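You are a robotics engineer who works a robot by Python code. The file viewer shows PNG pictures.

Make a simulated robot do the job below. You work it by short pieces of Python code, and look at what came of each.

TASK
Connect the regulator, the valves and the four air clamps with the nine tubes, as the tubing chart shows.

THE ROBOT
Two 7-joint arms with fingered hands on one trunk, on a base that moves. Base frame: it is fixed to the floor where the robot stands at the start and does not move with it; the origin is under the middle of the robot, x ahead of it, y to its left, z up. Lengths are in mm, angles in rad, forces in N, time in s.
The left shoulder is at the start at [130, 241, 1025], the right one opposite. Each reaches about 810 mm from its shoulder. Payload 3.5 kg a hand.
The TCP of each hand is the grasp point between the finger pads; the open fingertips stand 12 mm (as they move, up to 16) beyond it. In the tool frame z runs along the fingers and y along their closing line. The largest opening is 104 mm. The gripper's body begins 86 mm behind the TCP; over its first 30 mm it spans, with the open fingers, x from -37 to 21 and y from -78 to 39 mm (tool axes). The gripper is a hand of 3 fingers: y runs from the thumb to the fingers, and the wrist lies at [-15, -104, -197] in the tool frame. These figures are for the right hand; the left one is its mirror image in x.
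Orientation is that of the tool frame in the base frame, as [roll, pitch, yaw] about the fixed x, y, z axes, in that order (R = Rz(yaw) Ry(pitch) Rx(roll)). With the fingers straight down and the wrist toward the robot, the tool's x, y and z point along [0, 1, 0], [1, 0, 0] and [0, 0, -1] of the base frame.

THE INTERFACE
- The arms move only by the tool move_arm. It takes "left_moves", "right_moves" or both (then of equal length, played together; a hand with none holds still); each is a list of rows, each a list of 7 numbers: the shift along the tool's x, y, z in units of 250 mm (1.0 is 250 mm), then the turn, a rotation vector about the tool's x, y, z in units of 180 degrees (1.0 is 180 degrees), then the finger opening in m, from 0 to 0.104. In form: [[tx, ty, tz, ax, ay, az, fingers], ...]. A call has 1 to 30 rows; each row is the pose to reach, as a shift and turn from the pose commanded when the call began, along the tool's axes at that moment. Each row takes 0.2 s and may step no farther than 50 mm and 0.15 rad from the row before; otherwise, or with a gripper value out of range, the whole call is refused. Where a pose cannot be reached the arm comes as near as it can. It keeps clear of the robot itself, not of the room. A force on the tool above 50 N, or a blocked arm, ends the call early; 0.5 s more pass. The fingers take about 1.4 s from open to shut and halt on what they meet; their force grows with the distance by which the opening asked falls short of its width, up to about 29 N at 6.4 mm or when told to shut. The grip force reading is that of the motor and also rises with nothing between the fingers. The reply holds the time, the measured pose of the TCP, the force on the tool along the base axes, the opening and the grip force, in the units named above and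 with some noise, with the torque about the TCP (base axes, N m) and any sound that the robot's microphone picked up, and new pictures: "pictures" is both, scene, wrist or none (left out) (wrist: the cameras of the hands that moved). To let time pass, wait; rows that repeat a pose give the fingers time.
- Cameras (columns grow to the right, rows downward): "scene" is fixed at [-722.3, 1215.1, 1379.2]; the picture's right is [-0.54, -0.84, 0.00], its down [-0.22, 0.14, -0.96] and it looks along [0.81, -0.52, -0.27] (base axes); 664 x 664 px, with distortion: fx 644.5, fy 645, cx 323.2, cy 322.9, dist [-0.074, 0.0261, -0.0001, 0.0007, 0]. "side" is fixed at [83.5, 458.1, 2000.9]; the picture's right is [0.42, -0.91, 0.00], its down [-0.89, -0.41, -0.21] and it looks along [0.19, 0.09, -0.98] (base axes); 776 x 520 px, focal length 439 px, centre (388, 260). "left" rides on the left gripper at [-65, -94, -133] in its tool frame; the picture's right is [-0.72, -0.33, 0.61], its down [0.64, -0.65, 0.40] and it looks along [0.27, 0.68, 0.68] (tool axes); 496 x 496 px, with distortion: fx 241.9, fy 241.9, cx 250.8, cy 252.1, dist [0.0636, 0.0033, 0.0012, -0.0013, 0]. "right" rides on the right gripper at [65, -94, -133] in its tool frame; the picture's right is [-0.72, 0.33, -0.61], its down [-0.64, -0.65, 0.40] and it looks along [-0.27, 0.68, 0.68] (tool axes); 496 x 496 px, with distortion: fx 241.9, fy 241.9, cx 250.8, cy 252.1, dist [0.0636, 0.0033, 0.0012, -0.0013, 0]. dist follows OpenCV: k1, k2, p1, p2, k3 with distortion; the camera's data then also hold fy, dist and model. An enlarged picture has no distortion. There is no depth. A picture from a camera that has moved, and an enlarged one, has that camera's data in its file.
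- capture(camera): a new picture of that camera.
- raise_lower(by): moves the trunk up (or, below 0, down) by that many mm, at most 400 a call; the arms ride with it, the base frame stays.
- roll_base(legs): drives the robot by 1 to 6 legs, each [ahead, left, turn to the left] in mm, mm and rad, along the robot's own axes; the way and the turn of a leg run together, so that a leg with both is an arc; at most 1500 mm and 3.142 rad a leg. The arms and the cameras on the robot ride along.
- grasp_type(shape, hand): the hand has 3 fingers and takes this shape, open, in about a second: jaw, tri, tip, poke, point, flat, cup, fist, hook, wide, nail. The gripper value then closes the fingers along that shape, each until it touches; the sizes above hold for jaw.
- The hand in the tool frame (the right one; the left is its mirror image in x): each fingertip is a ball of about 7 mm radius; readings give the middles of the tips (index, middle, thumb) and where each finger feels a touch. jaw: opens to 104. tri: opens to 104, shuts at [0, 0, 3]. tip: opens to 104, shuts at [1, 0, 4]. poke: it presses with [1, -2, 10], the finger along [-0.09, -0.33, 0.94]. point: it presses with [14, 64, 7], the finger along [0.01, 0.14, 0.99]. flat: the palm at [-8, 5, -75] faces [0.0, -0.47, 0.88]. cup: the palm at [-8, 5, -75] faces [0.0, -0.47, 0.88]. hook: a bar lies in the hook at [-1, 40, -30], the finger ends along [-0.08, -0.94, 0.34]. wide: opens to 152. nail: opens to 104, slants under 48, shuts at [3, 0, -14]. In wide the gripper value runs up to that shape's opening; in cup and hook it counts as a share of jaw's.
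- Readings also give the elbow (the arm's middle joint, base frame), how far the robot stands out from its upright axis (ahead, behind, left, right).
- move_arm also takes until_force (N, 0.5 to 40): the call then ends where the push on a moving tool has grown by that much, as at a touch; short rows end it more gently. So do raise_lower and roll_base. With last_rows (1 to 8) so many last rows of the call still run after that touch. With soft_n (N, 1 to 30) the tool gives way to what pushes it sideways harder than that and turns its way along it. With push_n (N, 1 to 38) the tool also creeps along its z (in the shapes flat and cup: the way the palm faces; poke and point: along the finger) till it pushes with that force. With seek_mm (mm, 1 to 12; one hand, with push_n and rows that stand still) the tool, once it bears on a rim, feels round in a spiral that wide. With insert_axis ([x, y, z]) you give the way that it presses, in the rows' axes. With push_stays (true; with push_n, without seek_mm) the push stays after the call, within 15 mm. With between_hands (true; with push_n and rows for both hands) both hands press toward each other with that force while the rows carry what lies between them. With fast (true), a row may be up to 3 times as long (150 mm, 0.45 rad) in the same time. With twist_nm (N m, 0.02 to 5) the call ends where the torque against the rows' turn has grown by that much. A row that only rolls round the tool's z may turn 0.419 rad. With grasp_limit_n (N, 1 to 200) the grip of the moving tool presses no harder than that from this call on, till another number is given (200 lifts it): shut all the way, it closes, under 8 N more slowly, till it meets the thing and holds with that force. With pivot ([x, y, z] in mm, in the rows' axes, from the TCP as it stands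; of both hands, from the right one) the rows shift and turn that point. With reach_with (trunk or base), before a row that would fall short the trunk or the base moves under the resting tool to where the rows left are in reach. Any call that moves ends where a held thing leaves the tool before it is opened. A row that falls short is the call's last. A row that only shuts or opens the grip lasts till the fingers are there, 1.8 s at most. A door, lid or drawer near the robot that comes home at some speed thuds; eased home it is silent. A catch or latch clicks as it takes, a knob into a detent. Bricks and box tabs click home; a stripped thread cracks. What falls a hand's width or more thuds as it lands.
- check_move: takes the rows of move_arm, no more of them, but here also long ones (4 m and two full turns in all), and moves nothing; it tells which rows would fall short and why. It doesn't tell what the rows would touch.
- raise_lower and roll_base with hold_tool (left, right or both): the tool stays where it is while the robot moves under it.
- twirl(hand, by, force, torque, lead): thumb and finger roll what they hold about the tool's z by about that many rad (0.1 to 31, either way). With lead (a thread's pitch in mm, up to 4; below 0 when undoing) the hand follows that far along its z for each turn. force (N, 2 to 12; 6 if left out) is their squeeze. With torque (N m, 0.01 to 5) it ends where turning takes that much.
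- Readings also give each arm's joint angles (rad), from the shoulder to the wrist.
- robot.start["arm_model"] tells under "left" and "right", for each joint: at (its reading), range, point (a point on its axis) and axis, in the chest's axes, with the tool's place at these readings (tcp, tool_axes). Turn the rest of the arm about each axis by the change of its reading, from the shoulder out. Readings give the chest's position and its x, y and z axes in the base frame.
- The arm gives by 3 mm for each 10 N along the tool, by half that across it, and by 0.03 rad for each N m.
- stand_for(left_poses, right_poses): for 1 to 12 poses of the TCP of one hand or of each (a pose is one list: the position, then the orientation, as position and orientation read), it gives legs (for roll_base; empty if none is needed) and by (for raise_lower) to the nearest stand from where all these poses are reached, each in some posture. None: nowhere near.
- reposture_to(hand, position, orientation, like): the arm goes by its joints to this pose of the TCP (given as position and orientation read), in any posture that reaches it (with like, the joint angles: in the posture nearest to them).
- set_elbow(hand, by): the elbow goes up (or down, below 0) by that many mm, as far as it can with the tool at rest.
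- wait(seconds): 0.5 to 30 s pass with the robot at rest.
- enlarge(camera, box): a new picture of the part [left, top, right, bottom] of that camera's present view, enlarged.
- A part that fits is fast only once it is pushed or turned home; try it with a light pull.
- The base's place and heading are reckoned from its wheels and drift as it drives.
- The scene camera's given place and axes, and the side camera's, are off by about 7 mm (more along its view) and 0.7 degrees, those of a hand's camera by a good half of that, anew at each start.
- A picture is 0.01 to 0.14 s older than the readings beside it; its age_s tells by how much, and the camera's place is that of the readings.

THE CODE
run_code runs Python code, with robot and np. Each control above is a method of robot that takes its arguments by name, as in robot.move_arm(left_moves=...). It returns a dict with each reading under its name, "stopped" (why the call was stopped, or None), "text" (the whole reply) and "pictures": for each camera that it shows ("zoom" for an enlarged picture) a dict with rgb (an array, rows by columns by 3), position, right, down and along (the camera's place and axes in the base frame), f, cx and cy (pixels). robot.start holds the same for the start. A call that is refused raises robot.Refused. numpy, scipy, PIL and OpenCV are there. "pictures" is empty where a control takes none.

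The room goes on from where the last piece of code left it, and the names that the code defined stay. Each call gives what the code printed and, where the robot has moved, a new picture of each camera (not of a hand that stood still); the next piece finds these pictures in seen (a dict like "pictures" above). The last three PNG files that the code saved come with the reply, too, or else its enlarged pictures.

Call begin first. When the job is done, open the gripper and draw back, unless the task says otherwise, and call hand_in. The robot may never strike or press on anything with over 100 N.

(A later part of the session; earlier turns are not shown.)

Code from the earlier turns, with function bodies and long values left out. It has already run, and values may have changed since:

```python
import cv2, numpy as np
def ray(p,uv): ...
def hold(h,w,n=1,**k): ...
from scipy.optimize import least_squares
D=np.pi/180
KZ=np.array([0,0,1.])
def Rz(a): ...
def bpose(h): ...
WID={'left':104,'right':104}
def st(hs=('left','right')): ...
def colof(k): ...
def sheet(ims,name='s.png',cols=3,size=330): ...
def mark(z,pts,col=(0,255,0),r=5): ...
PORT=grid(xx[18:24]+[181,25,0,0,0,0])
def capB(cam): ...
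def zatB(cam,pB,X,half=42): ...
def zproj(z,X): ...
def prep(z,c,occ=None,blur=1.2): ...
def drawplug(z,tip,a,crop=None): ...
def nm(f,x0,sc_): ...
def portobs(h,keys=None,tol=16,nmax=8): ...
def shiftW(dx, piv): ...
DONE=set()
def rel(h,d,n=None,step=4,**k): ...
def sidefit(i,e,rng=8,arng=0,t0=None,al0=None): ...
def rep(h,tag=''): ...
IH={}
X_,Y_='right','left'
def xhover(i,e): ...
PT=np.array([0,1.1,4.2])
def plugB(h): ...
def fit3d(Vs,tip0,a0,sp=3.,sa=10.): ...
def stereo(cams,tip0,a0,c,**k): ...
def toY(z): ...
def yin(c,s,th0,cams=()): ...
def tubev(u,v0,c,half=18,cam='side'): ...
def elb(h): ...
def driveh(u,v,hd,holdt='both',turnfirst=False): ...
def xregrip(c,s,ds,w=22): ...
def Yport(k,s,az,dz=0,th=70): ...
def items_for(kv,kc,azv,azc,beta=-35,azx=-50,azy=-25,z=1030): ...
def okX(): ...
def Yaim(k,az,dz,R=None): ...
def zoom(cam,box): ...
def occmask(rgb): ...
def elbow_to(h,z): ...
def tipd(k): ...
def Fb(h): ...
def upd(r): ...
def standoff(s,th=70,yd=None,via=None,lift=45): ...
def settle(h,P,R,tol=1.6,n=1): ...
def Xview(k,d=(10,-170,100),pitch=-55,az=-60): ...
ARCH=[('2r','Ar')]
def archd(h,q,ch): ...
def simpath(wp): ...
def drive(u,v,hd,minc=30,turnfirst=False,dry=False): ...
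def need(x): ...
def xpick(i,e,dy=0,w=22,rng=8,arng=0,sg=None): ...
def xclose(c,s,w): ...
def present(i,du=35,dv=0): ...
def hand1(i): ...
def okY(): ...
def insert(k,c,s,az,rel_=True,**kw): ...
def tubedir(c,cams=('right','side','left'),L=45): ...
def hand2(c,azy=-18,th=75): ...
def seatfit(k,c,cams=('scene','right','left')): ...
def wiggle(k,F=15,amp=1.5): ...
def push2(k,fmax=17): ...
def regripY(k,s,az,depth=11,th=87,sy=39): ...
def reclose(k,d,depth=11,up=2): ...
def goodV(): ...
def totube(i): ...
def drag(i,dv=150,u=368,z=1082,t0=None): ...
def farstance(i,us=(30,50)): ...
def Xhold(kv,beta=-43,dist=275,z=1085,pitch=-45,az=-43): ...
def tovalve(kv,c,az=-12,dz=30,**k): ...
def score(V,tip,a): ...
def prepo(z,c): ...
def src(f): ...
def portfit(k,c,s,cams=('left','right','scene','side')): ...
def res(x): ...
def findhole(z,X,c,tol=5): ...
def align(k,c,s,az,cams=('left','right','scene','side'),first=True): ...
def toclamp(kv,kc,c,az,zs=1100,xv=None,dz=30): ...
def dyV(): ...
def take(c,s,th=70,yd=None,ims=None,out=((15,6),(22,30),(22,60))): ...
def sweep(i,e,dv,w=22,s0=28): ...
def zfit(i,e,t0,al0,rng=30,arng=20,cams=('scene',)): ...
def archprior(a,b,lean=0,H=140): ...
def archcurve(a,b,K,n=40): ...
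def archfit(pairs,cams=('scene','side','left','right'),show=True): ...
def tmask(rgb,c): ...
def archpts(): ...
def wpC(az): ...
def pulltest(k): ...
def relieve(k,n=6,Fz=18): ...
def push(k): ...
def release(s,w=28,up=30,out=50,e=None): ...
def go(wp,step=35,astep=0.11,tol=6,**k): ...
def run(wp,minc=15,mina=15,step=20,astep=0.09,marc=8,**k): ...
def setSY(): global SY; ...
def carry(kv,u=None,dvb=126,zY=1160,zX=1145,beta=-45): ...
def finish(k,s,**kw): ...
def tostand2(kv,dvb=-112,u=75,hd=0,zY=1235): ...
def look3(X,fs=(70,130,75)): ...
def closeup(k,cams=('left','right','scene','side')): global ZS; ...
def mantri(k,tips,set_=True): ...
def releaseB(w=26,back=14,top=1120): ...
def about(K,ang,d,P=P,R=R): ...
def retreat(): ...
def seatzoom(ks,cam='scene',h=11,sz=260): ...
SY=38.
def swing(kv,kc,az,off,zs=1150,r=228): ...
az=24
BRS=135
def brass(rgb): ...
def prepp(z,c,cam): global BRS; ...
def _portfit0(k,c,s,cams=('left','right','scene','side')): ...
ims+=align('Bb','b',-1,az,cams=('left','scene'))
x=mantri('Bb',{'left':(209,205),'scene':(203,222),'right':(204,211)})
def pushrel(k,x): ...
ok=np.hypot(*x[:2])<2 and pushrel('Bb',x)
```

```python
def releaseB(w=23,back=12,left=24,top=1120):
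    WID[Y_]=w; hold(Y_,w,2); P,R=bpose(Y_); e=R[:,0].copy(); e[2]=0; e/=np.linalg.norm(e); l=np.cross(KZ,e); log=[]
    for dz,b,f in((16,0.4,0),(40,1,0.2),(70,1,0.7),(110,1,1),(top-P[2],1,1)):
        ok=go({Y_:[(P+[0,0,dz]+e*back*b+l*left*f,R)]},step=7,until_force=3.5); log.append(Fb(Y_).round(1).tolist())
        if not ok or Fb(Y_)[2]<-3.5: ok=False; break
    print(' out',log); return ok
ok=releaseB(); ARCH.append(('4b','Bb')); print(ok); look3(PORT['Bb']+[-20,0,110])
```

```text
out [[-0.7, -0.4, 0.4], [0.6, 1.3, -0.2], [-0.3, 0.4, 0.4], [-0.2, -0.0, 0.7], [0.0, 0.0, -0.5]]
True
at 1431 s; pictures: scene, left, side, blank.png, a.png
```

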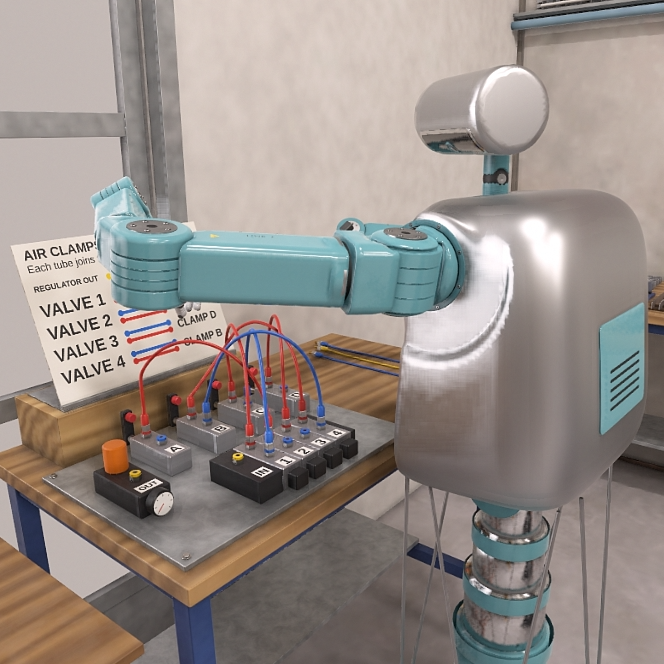

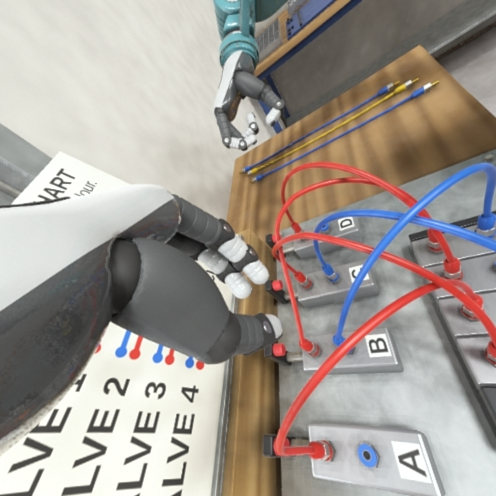

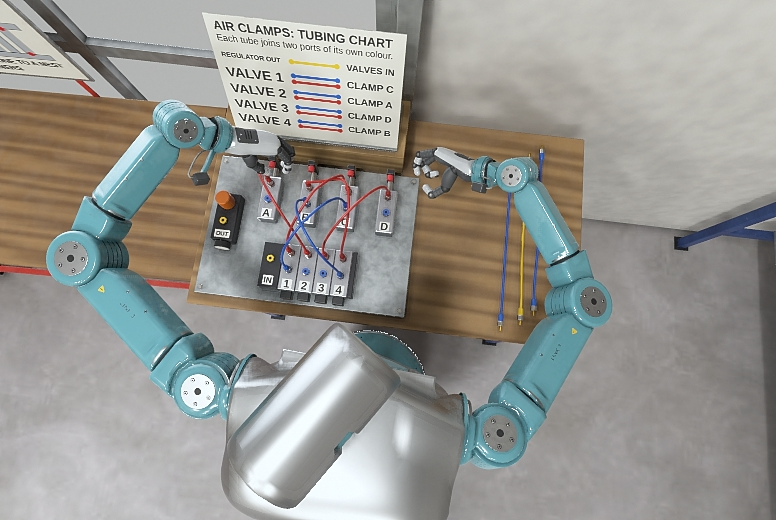

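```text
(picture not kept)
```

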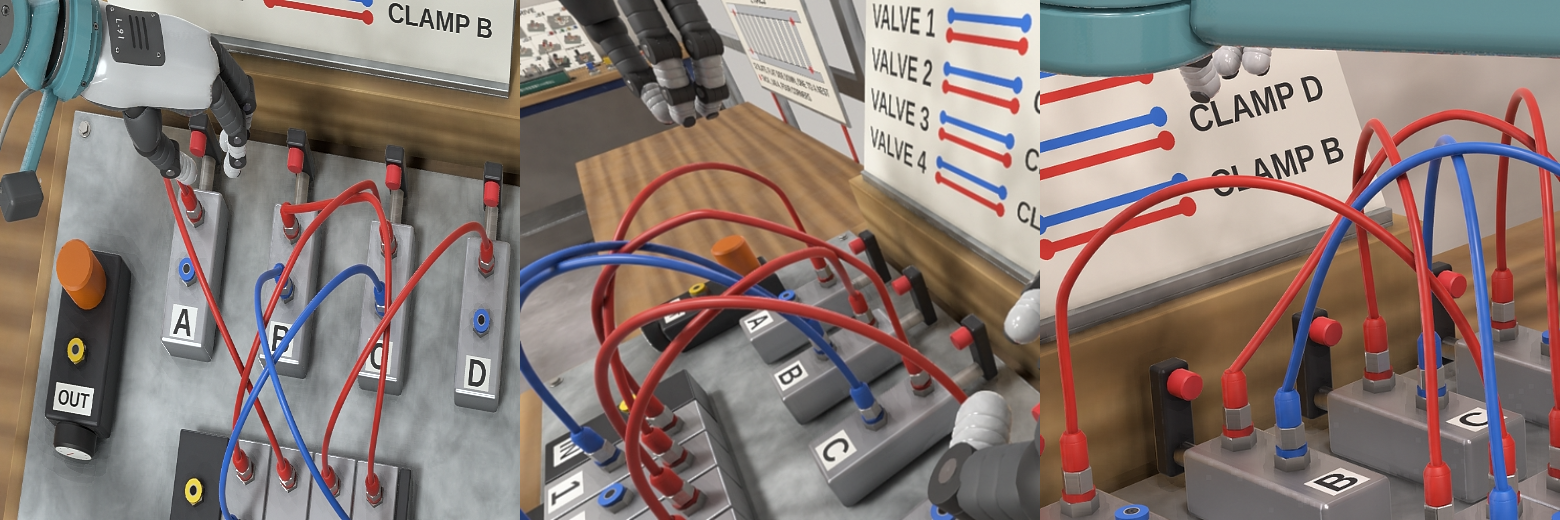

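```python
WID[Y_]=28; retreat(); upd(robot.wait(seconds=0.6)); archfit([('4b','Bb'),('1b','Cb'),('2r','Ar'),('3r','Dr')])
totube(4); ims=[sidefit(4,'n',8,6),sidefit(5,'n',8,6)]; sheet(ims)
```

```text
sim l m0.73 c209 ch192 e0 arch 208/73; r m0.71 c154 ch138 e0 arch 287/129; arms 279
  sim l m0.37 c247 ch160 e0 arch 226/111; r m0.49 c200 ch143 e0 arch 344/177; arms 286
 elbow left [ 367.  881. 1294.]
4b Bb cost 25 [[396.0, 568.0, 1001.0], [429.0, 608.0, 1069.0], [479.0, 641.0, 1075.0], [559.0, 672.0, 971.0]]
1b Cb cost 47 [[406.0, 685.0, 1003.0], [439.0, 660.0, 1057.0], [477.0, 629.0, 1076.0], [548.0, 582.0, 1033.0]]
2r Ar cost 39 [[450.0, 654.0, 989.0], [491.0, 689.0, 1052.0], [565.0, 746.0, 1064.0], [620.0, 778.0, 943.0]]
3r Dr cost 47 [[448.0, 593.0, 1000.0], [480.0, 563.0, 1056.0], [509.0, 539.0, 1075.0], [619.0, 461.0, 935.0]]
 drive c250 a133 base [ -1.5 235.7 -19.1] None
reloc {'left': 0, 'right': 3} [2.53 6.5  0.01] yaw mrad 10.0 res med 0.71 max 1.64
side 4 n [304.91 128.19 846.2 ] 180.4 386
side 5 n [326.53  77.49 846.2 ] 180.2 426
at 1439 s; pictures: scene, right, left, side, arch.png, blank.png, s.png
```

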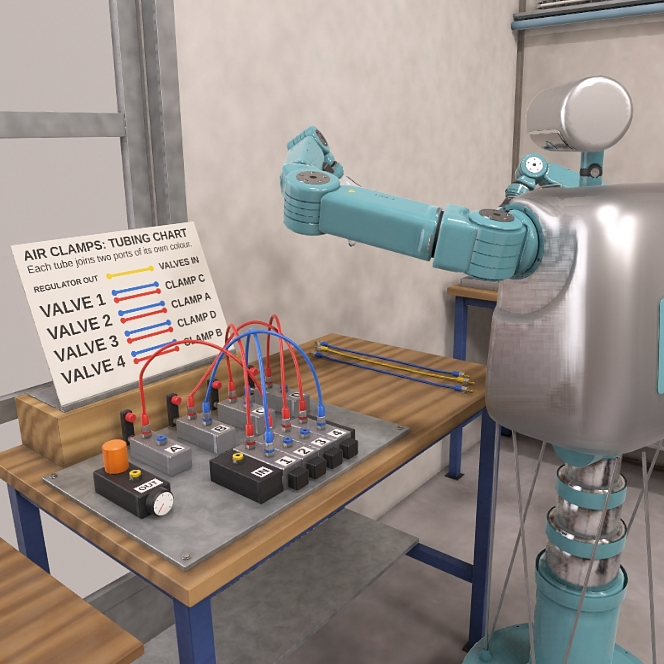

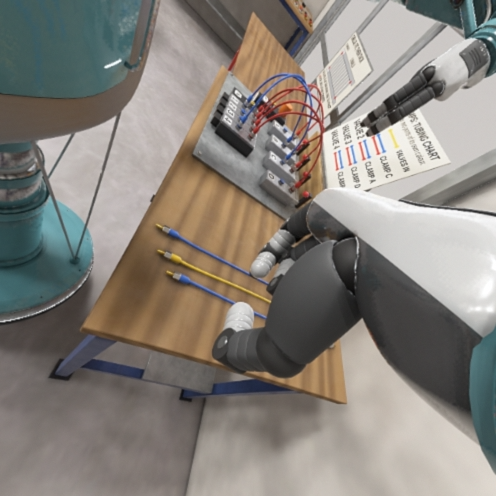

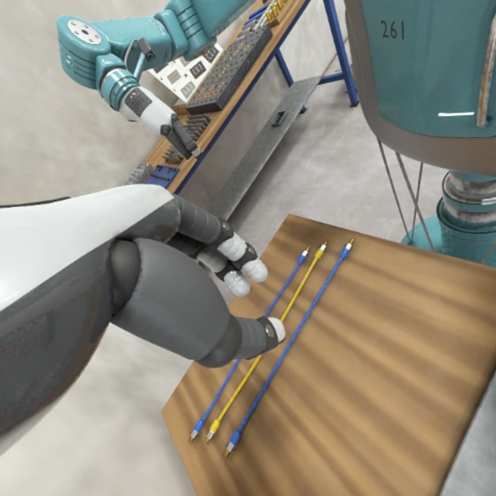

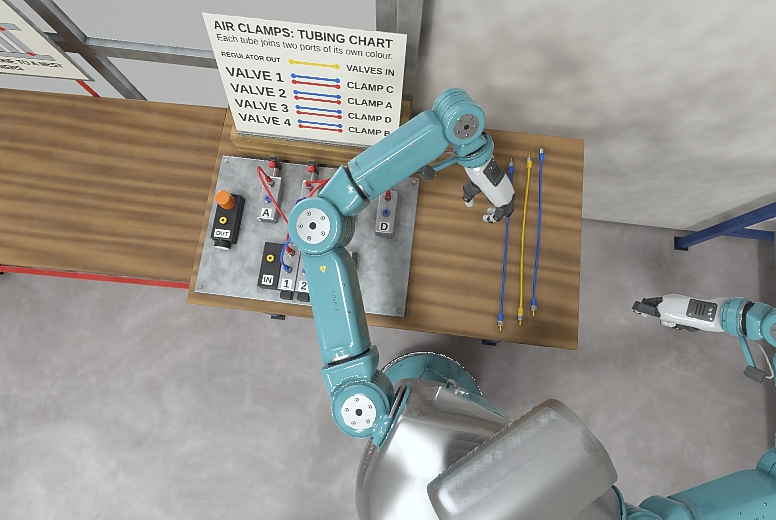

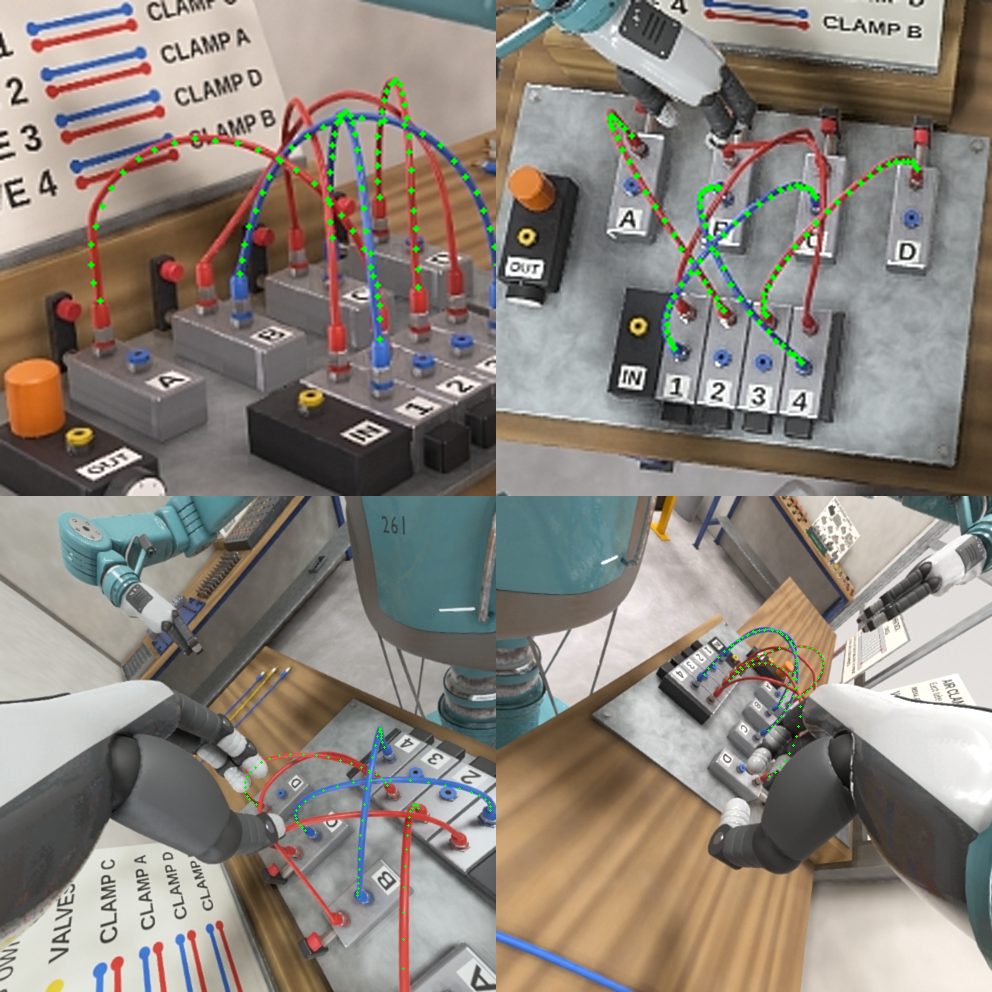

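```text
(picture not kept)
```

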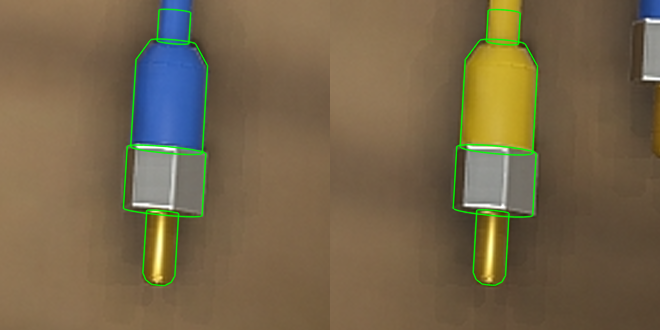

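```python
ok,ims=xpick(4,'n',sg=19,rng=12,arng=6); print(ok)
if ok:
    ims+=present(4,du=58)
sheet(ims); st()
```

```text
sim r m0.59 c53 ch114 e0 arch 455/374; arms 228
 plug [311.5 130.  846.2] 180.6 score 569 moved [6.6 1.8]
 touch [333.5 129.9 849.3] [[5.6, 13.9, -6.9], None, None]
 shut at z 848.1 gap 22.4 [[2.0, 6.1, -13.5], None, [2.4, -7.7, -13.9]]
 inhand right s 20.5 out 3.7 y 0.1 th -1.6 be -2.1 score [346]
True
 inhand right s 20.2 out 4.1 y 0.5 th -1.1 be 1.7 score [349]
left [ 515.5  273.  1190.5] F [0.0, -0.2, 0.1] w 26.1 g 0.0 q [ 1.94  0.77 -1.47  1.36  2.3  -1.6  -0.93] m0.41 c252
right [403.  129.9 954.8] F [-0.2, 0.5, -0.7] w 7.0 g 29.0 q [ 1.11  0.6  -1.4   2.16  0.73 -0.81 -0.54] m0.35 c128
at 1453 s; pictures: scene, right, side, blank.png, s.png
```

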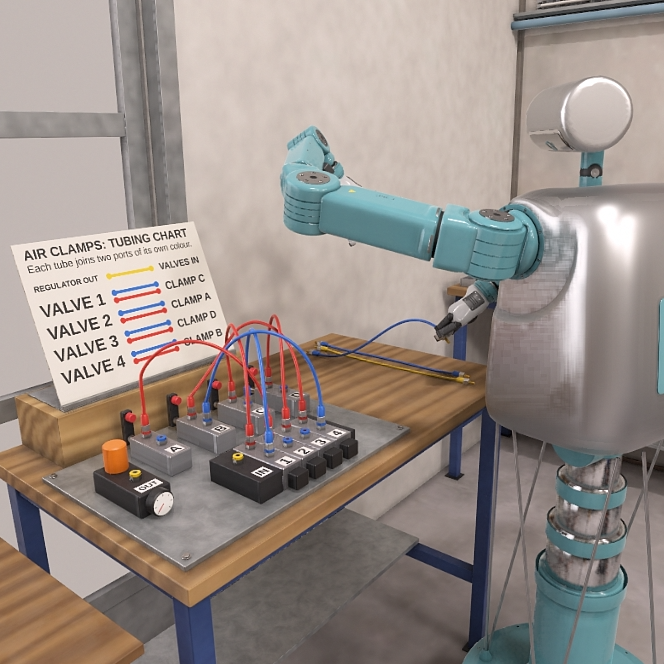

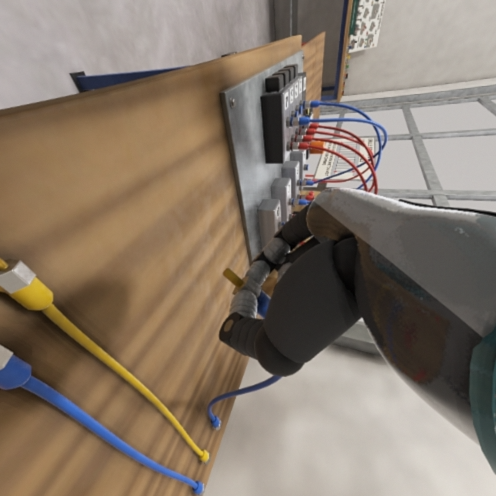

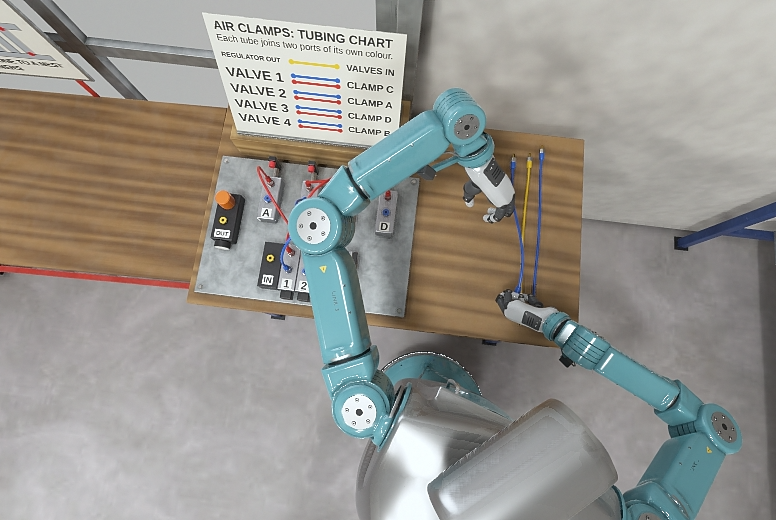

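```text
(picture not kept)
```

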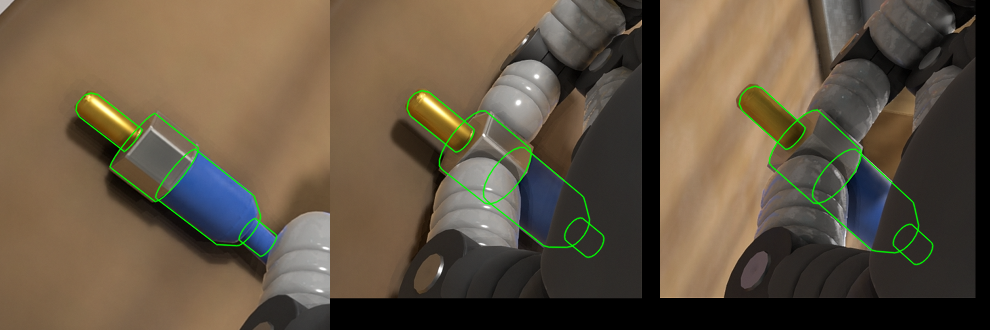

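```python
def plugobs(h,nmax=6,tol=12):
    pB=capB(h); O=[]
    for k in sorted(DONE,key=lambda k:np.linalg.norm(PORT[k]-pB['position'])):
        C=PORT[k]+[0,0,22]; d=C-pB['position']
        if abs(d[2])/np.linalg.norm(d)>0.93 or np.linalg.norm(d)>750: continue
        z=zatB(h,pB,C)
        if z is None: continue
        V=prep(z,colof(k)); V['wp']=0; e1=np.cross(d,KZ); e1/=np.linalg.norm(e1); e2=np.cross(d,e1); e2/=np.linalg.norm(e2); t0=PORT[k]-[0,0,14]
        f=lambda x:-score(V,t0+e1*x[0]+e2*x[1],-KZ); g=np.arange(-tol,tol+1,4.)
        x,s=nm(f,min(([i,j] for i in g for j in g),key=f),[1.5,1.5]); s=-f(x)
        V1=dict(V,ms=np.full_like(V['ms'],V['ms'].max())); smax=score(V1,t0,-KZ)
        if s>0.8*smax and np.abs(x).max()<tol+2: O.append((k,ray(z,zproj(z,PORT[k]+e1*x[0]+e2*x[1]).ravel())))
        if len(O)>=nmax: break
    return O
def reloc(hs=('left','right'),apply=True,tol=16,extra=()):
    O=[(h,k,r) for h in hs for k,r in portobs(h,tol=tol)+plugobs(h)]
    if len(O)<3: print('reloc: few ports',len(O)); return None
    piv=np.array([500,620,902.])
    def res(x):
        Qd=Rz(x[3]/300); out=[]
        for h,k,(o,v) in O: out+=list(np.cross(PORT[k]-(Qd@(o-piv)+piv+x[:3]),Qd@v)/0.7)
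        return np.r_[out,x/[10,10,0.2,4]]
    s=least_squares(res,np.zeros(4),loss='soft_l1'); r=np.linalg.norm(res(s.x)[:-4].reshape(-1,3),axis=1)*.7
    x=s.x*[1,1,0,1/300]; print('reloc',{h:[o[1] for o in O if o[0]==h] for h in hs},s.x[:3].round(1),'yaw mrad %.1f'%(x[3]*1000),'res',r.round(1))
    if apply: shiftW(x,piv)
    return x
reloc(apply=False)
setSY(); ok,ims=hand1(4); print(ok,SY,dyV())
if ok and goodV():
    ims.append(drag(4,dv=140,u=362,z=1092))
sheet(ims); st(); rep(Y_)
```

```text
reloc {'left': [], 'right': ['4b', '3r', '2r', '1r']} [-1.7  2.9  0. ] yaw mrad 10.4 res [ 0.5  0.2  1.6 11.8]
  sim l m0.48 c214 ch137 e0 arch 100/263; arms 83
 stereo shift [-2.9 -3.4  1.7] turn 3.1 a [-0.72  0.04 -0.69] score [314, 272]
 approach touch [-1.   1.1 -1.1] [[-13.6, 24.4, 12.0], None, None]
shut t 1463.5 pinch [406.3 125.6 975.6] F [0.6, 1.2, 0.7] w 5.9 g 10.7 [-8.8, 8.1, 3.8] [8.2, 8.0, 2.6] [0.2, -10.5, 3.4] T [[-6.0, 5.8, 5.2], [5.5, 5.1, 4.2], [0.5, -5.7, 3.6]]
off t 1467.1 pinch [406.3 125.6 975. ] F [-0.3, 0.4, 0.8] w 2.3 g 11.0 [-10.0, 7.4, 3.6] [8.9, 9.2, 3.7] [1.2, -10.6, 2.6] T [[-6.1, 3.6, 6.2], [5.6, 5.0, 5.0], [0.6, -6.0, 4.0]]
True 38.15602870737111 1.799999999999999
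  sim r m0.13 c152 ch89 e0 arch 560/422; arms 48
  sim l m0.58 c181 ch147 e0 arch 106/233; arms 114
side 4 f [657.31 129.91 846.2 ] -16.7 370
left [ 361.1  263.  1092.1] F [0.7, 0.5, 1.4] w 1.4 g 12.6 q [ 1.78  0.9  -1.59  1.94  2.33 -1.3  -0.48] m0.53 c268
right [476.  -61.8 986.8] F [-0.1, 0.5, -0.2] w 26.7 g 0.0 q [ 1.45  0.59 -1.35  1.27  1.95 -1.26 -1.38] m0.75 c168
 t 1473.1 pinch [ 359.1  262.7 1088.3] F [0.7, 0.5, 1.4] w 1.4 g 12.6 [-8.8, 6.0, 4.1] [8.9, 9.2, 3.7] [1.2, -10.6, 2.6] T [[-5.3, 4.4, 6.4], [6.6, 6.0, 5.2], [1.3, -4.4, 4.7]]
at 1473 s; pictures: scene, right, left, side, blank.png, s.png
```

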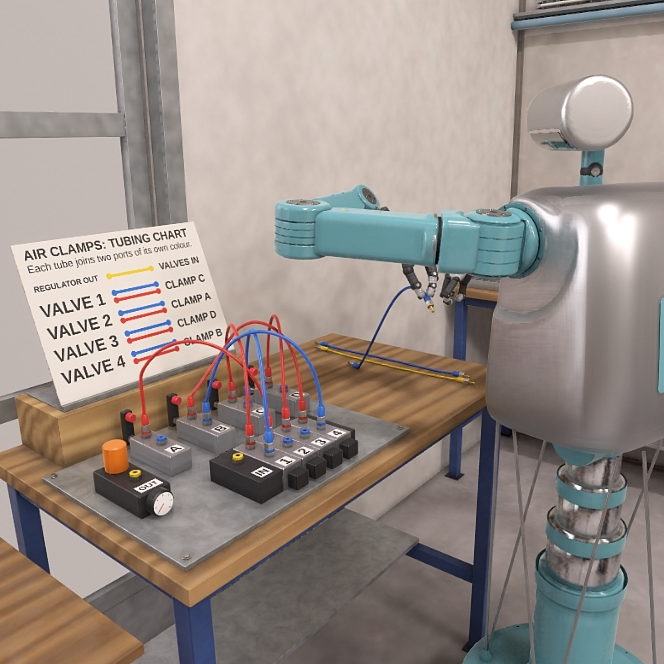

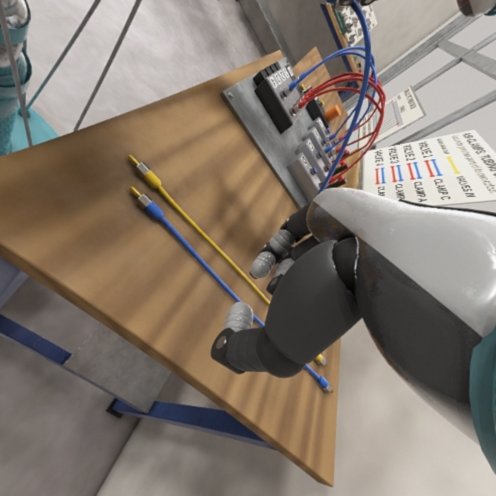

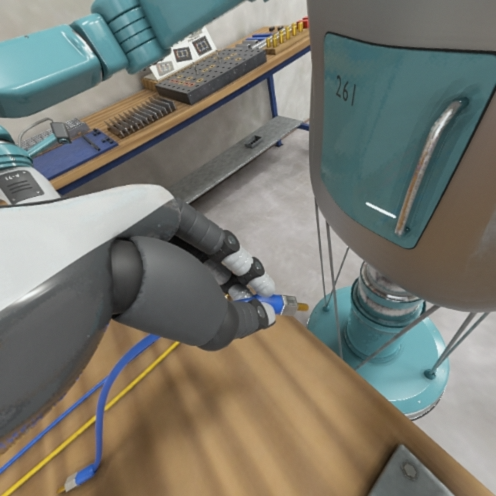

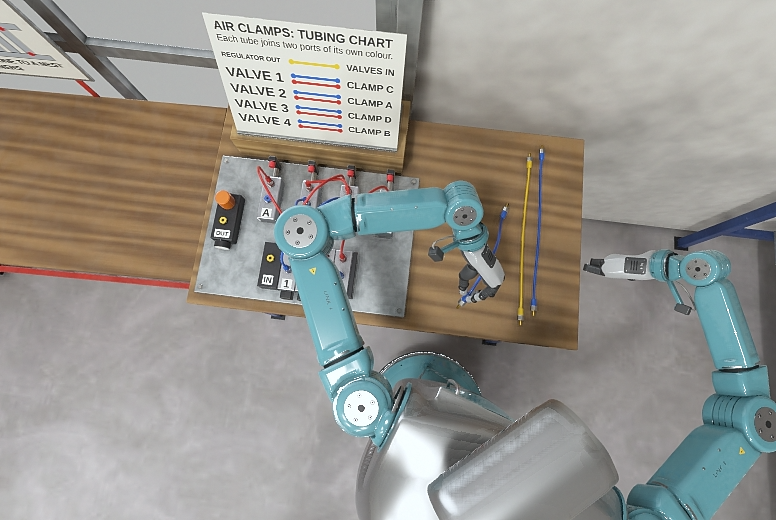

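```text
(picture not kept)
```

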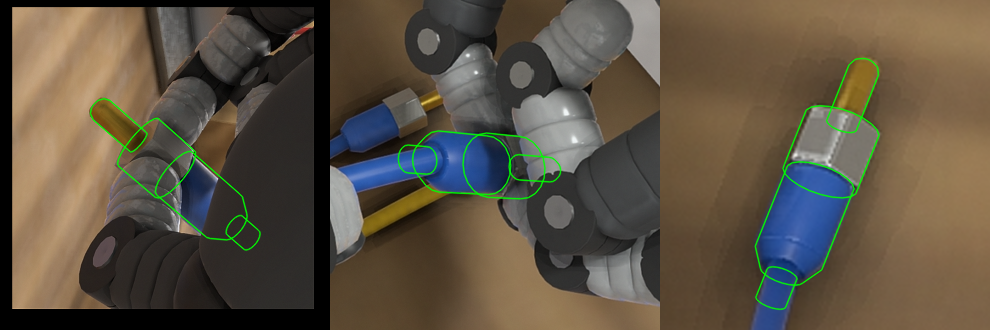

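```python
u,v,hd,z=farstance(4); need(driveh(u,v,hd)); reloc(); need(okY())
ok,ims=xpick(4,'f',sg=20,rng=14,arng=15); print(ok)
if ok:
    carry('3b'); ims+=yin('b',1,74)
    for az in(-20,-10,0,10):
        P,R=Yaim('3b',az,-14); simpath({Y_:[(P+[0,0,200],R),(P,R)],X_:[Xhold('3b',z=1130,dist=262),Xhold('3b',z=1115,dist=265)]})
sheet(ims); st(); rep(Y_); rep(X_)
```

```text
55 (50, np.float64(249.91288899036843), 5, 1235.3) [m0.94 c103 d131] [m0.85 c143 d127] [m0.56 c262 d222] [m0.55 c258 d105]
    [ 1.15  0.54 -1.28  1.05  1.7  -0.9  -0.94] [ 1.24  0.48 -1.24  0.89  1.74 -1.02 -1.02] [ 1.22  1.52 -1.26  1.96  2.05 -1.03 -1.3 ] [ 1.61  0.27 -1.37  1.67  2.19 -1.45 -0.44]
base [ 49.4 245.    5.3] None
reloc {'left': [], 'right': ['Dr', '4b', '4r']} [-4.  -2.5 -0. ] yaw mrad -0.3 res [0.1 0.3 0.4]
  sim r m0.65 c53 ch117 e0 arch 407/297; arms 194
 plug [660.  130.4 846.2] -18.1 score 547 moved [2.7 0.5]
 touch [641.1 140.  846.9] [[6.1, 14.4, -7.0], None, None]
 shut at z 847.8 gap 22.6 [[2.1, 7.2, -13.6], None, [2.7, -8.0, -14.6]]
 inhand right s 18.8 out 3.6 y 0.8 th -2.2 be 2.0 score [395]
True
  sim r m0.76 c80 ch137 e0 arch 394/270; l m0.52 c284 ch113 e0 arch 140/197; arms 217
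base [-27.3 248.9  19.2] None
 elbow left [ 218.  614. 1284.]
 drive c156 a113 base [-29.5 481.9  20.2] None
reloc {'left': ['2b', '3b', 'Db', '3r', '4b', '4r', 'Cb', 'Dr'], 'right': ['Db', '3b', '2b', 'Ab', 'Cb', 'Cr', '4r', '4b', '3r', '2r']} [ 0.8 -4.3 -0.1] yaw mrad -1.1 res [1.  0.9 0.8 1.  1.5 0.6 0.6 0.9 1.  0.4 0.3 0.4 0.9 1.3 1.1 0.4 0.6 0.8]
 inhand left s 42.8 out 0.7 y 0.2 th 68.4 be -2.4 score [208]
  sim l m0.57 c50 ch101 e0 arch 56/5; r m0.73 c155 ch178 e0 arch 260/100; arms 253
  sim l m0.56 c50 ch100 e0 arch 66/1; r m0.72 c155 ch178 e0 arch 260/100; arms 247
  sim l m0.55 c50 ch99 e0 arch 77/-4; r m0.72 c155 ch178 e0 arch 260/100; arms 241
  sim l m0.54 c50 ch97 e0 arch 87/-8; r m0.72 c154 ch177 e0 arch 260/100; arms 235
left [ 401.5  608.2 1164.9] F [0.6, 1.0, 0.7] w 2.3 g 9.3 q [ 1.8   0.18 -1.34  1.19  2.2  -1.57 -1.33] m0.43 c284
right [ 600.8  412.2 1132.1] F [1.1, 0.7, 0.6] w 7.4 g 29.7 q [ 1.51  0.93 -1.14  1.13  2.11 -1.28 -0.07] m0.73 c155
 t 1500.8 pinch [ 401.5  607.  1160.8] F [0.6, 1.0, 0.7] w 2.3 g 9.3 [-8.5, 6.7, 3.4] [8.9, 9.2, 3.7] [1.2, -10.6, 2.6] T [[-4.7, 4.5, 5.9], [5.4, 5.7, 4.3], [0.0, -5.2, 5.3]]
 t 1500.8 pinch [ 606.2  406.9 1145.1] F [1.1, 0.7, 0.6] w 7.4 g 29.7 [4.0, 10.1, -13.8]  [3.0, -12.6, -16.7] T [[3.5, 6.2, -15.2], None, [3.3, -9.1, -14.7]]
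at 1502 s; pictures: scene, right, left, side, blank.png, s.png
```

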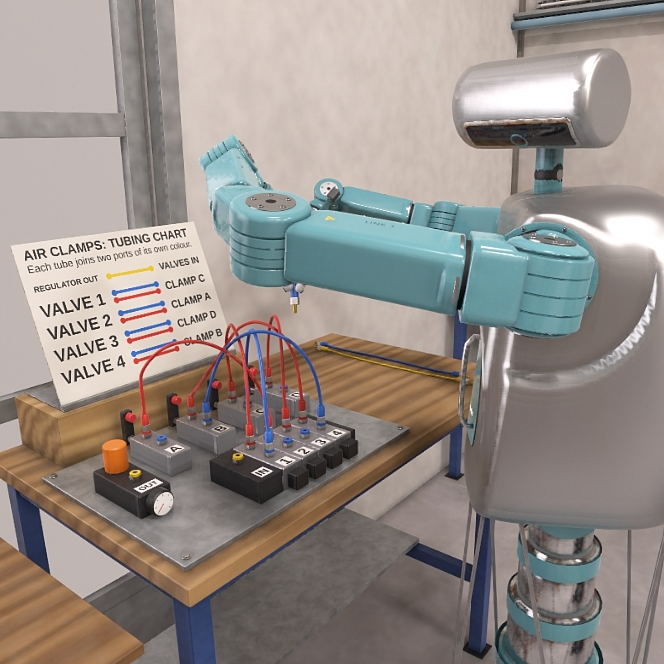

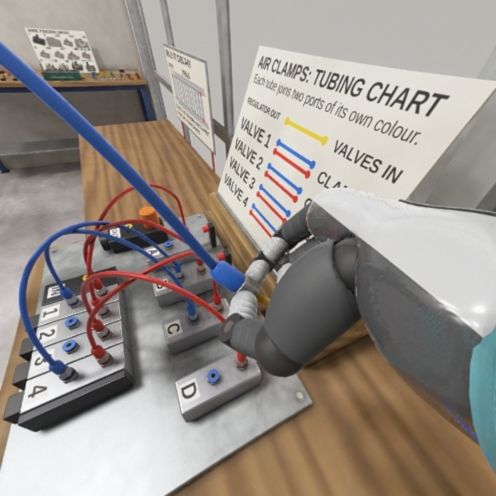

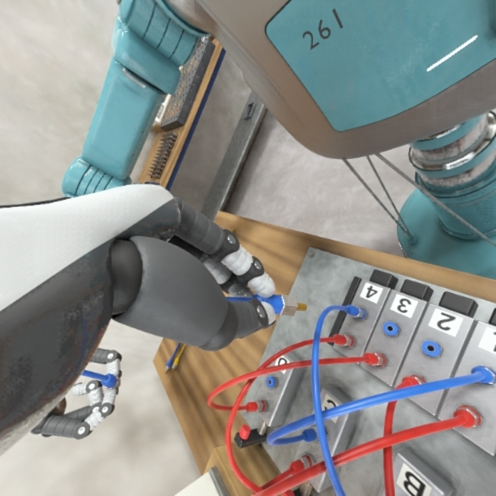

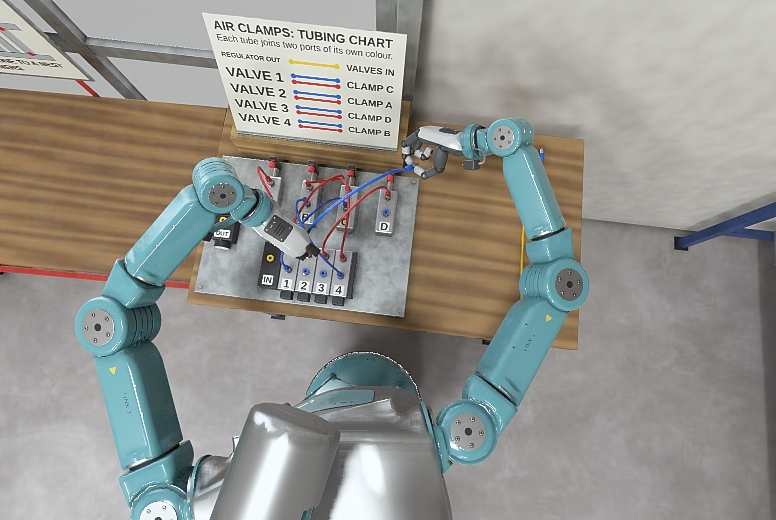

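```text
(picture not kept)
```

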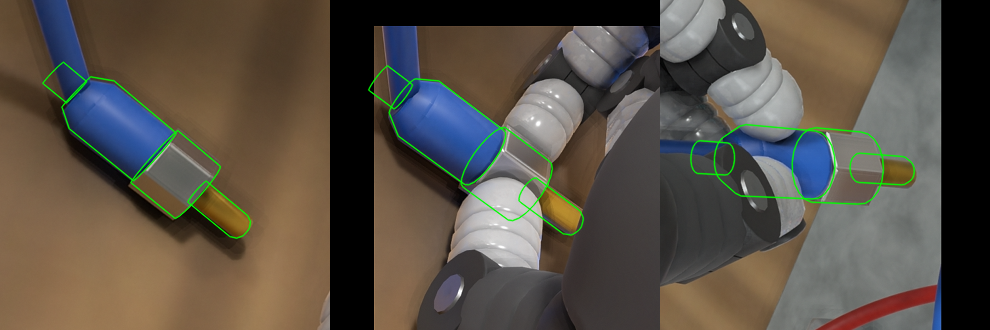

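```python
def tovalve2(kv,c,az,off,**k):
    ims=yin(c,1,74); P,R=Yaim(kv,az,30); need(abs(IH[Y_][2][3]-75)<16); off=np.array(off,float)
    need(run({Y_:[(P+off+[0,0,1150-P[2]],R)],X_:[Xhold(kv,**dict(k,z=max(1130,k['z'])))]},step=20)); elbow_to(Y_,1240)
    need(run({Y_:[(P+off+[0,0,80],R)],X_:[Xhold(kv,**k)]},step=10,until_force=4,marc=-99)); elbow_to(Y_,1220); rep(Y_); need(okY())
    need(run({Y_:[(P+off*.6+[0,0,30],R),(P,R)]},step=7,until_force=4,marc=-99)); elbow_to(Y_,1190); rep(Y_); need(okY())
    return portfit(kv,c,1)
SY=42; az=-20
ims=tovalve2('3b','b',az,[-22,8,0],z=1118,dist=258); sheet(ims); look3(PORT['3b']+[30,-20,100])
```

```text
inhand left s 43.0 out 0.9 y 0.3 th 68.3 be -2.4 score [207]
  sim l m0.56 c265 ch103 e0 arch 243/113; r m0.71 c157 ch180 e0 arch 264/105; arms 266
 elbow left [ 165.  929. 1252.]
  sim l m0.73 c174 ch132 e0 arch 166/57; r m0.70 c161 ch181 e0 arch 257/96; arms 265
 elbow left [ 161.  933. 1206.]
 t 1507.0 pinch [ 371.4  611.8 1051.9] F [-1.0, 0.1, 0.7] w 2.3 g 9.8 [-8.5, 6.7, 3.4] [8.9, 9.2, 3.7] [1.3, -9.2, 2.6] T [[-4.9, 4.0, 5.7], [5.0, 5.3, 5.5], [-0.6, -5.4, 4.7]]
  sim l m0.78 c94 ch124 e0 arch 90/6; arms 263
 elbow left [ 168.  915. 1184.]
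 t 1511.5 pinch [393.1 599.  976.2] F [0.0, 0.7, 0.1] w 2.3 g 9.5 [-8.5, 6.7, 3.4] [8.9, 9.2, 3.7] [0.0, -9.6, 3.0] T [[-4.9, 3.9, 4.8], [4.5, 5.8, 6.0], [0.0, -5.4, 5.6]]
 portfit 3b tip-port [ 3.5 -2.7 30.1] tilt [ 1.1 -1.9] s 44.2 [-1.5 -1.6] left[-0.3 -1.5] right[-0.7  1.9] scene[0.1 0. ] [209, 203, 303]
at 1512 s; pictures: scene, right, left, side, s.png, blank.png, a.png
```

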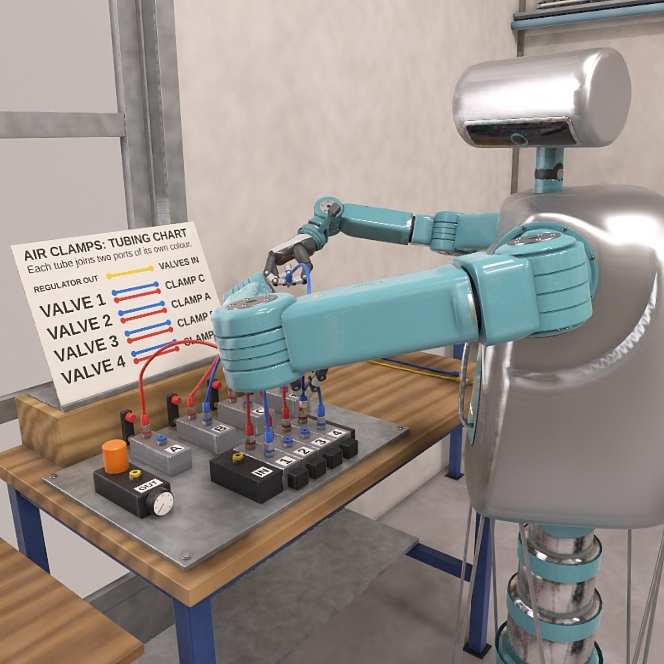

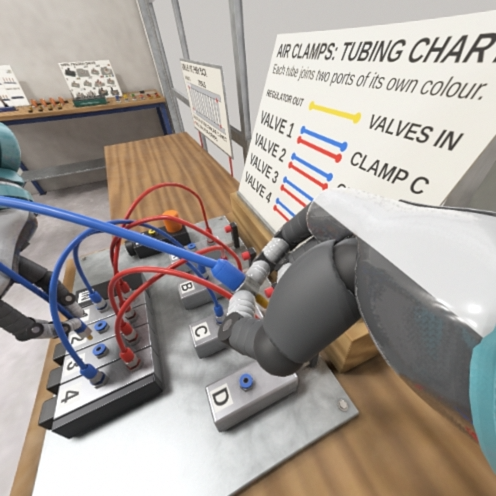

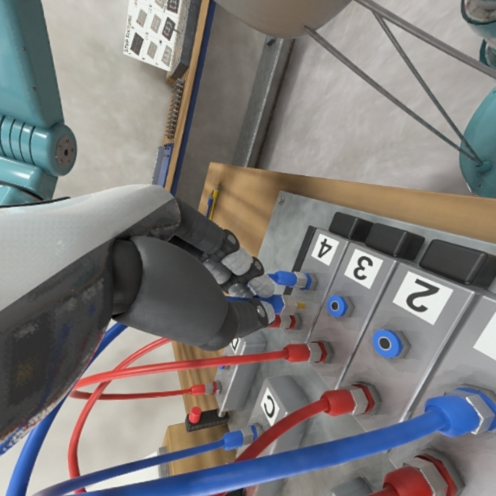

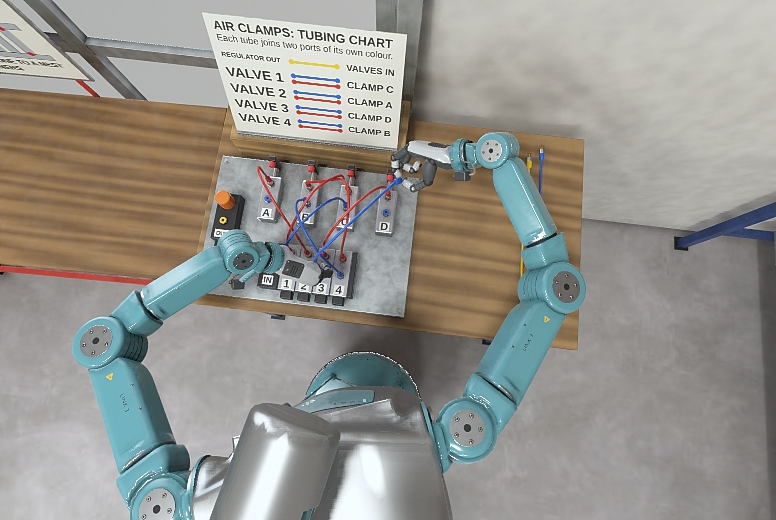

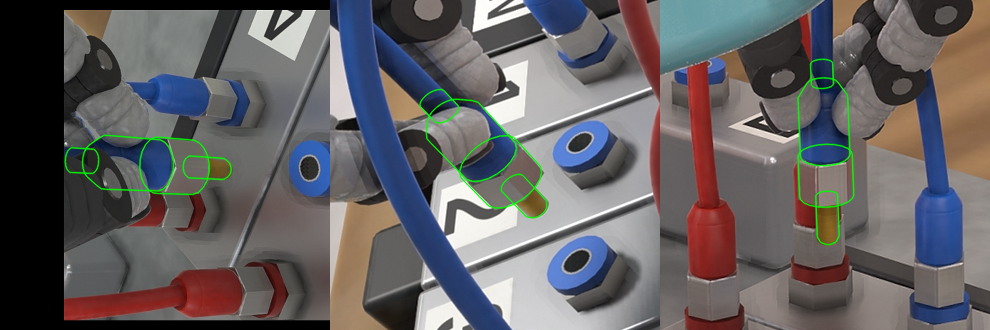

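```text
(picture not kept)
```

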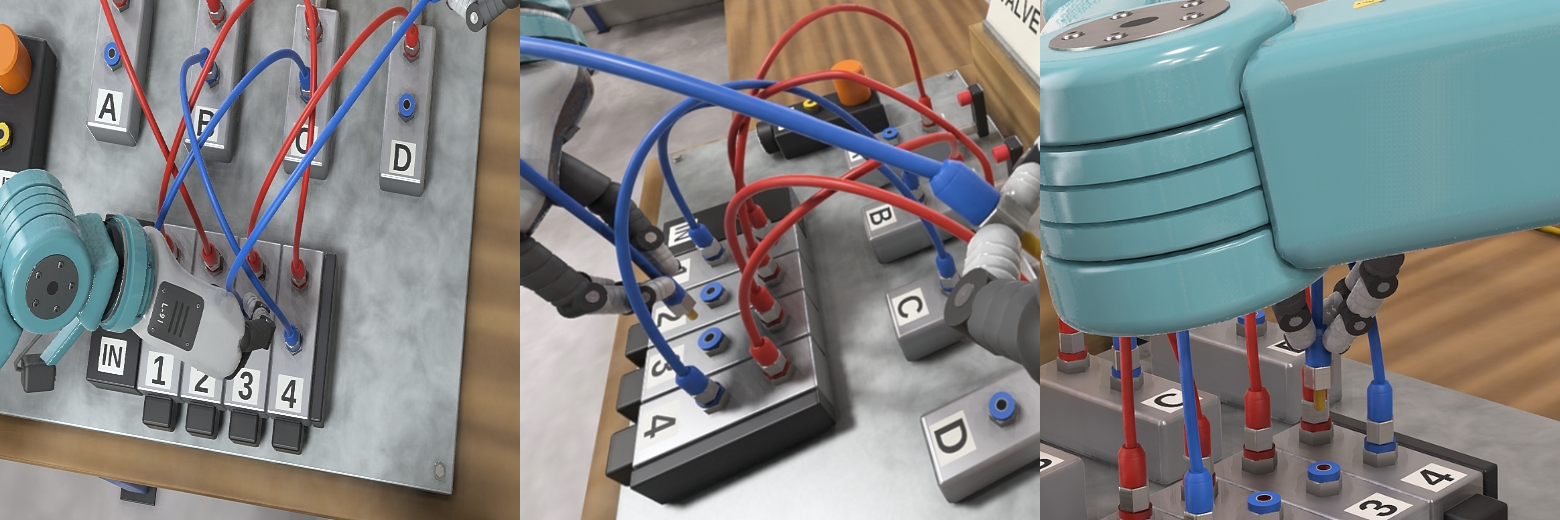

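```python
ims=align('3b','b',1,az,cams=('left','right','scene')); rep(Y_); ok=finish('3b',1); print(ok); sheet(ims+seatfit('3b','b',('right','scene')))
```

```text
portfit 3b tip-port [ 0.8 -0.6 13.6] tilt [ 0.4 -0.1] s 44.3 [-0.8 -1.7] left[-0.8 -2.2] right[-0.5  1.8] scene[-0. -0.] [208, 159, 302]
 t 1514.2 pinch [391.1 600.3 959.9] F [-0.3, 0.4, -0.6] w 2.3 g 9.6 [-8.5, 6.7, 3.4] [8.9, 9.2, 3.7] [0.0, -9.6, 3.0] T [[-5.0, 4.4, 4.7], [5.1, 5.9, 6.1], [0.4, -5.6, 5.8]]
 entry None [ 0.3  1.6 -4.9] [ 0.2 -1.1  3.3]
  HEARD snap
 push depth/N -8/2 -8/4 -8/8 -9/9 -10/11 -13/9 -16/11 -17/15 [-0.5  0.3 15.4] [-0.01, -0.04, 0.0]
 pull -0.5 N (peak -2.6), tip depth -13.2
 snapped 3b pull ok False
  sim l m0.64 c76 ch129 e0 arch 84/22; arms 285
True
at 1530 s; pictures: scene, left, side, blank.png, s.png
```

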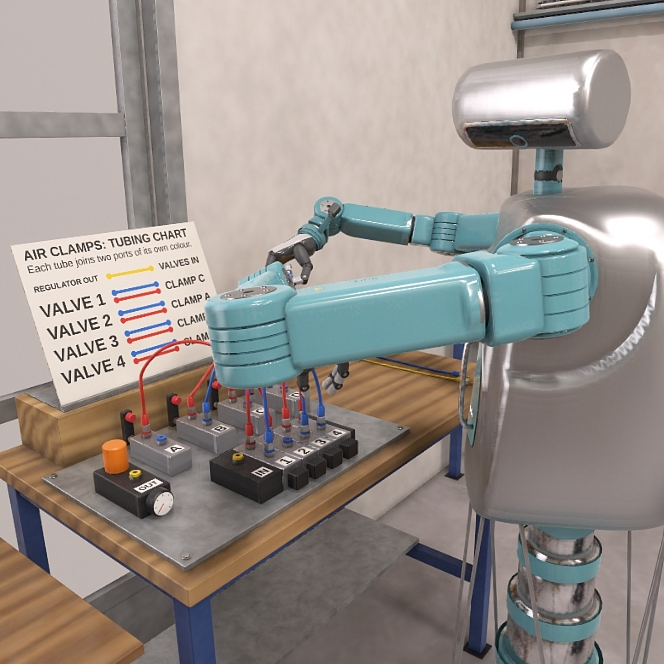

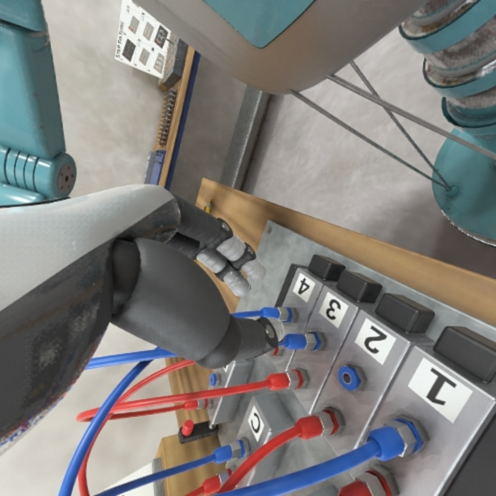

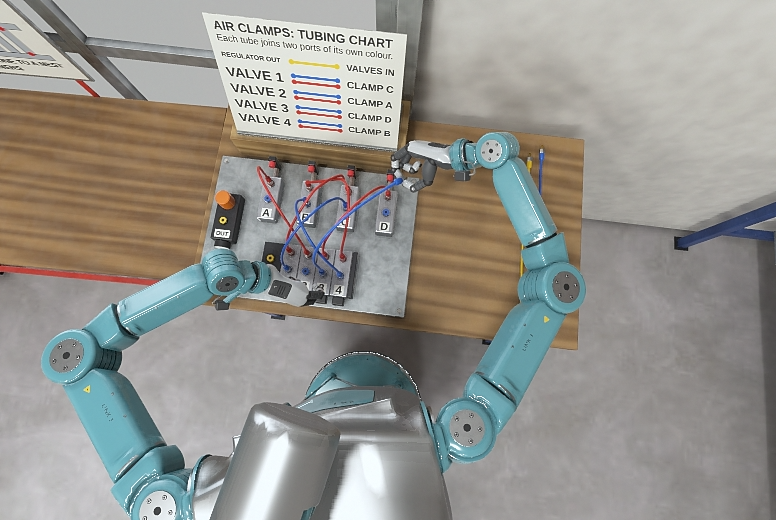

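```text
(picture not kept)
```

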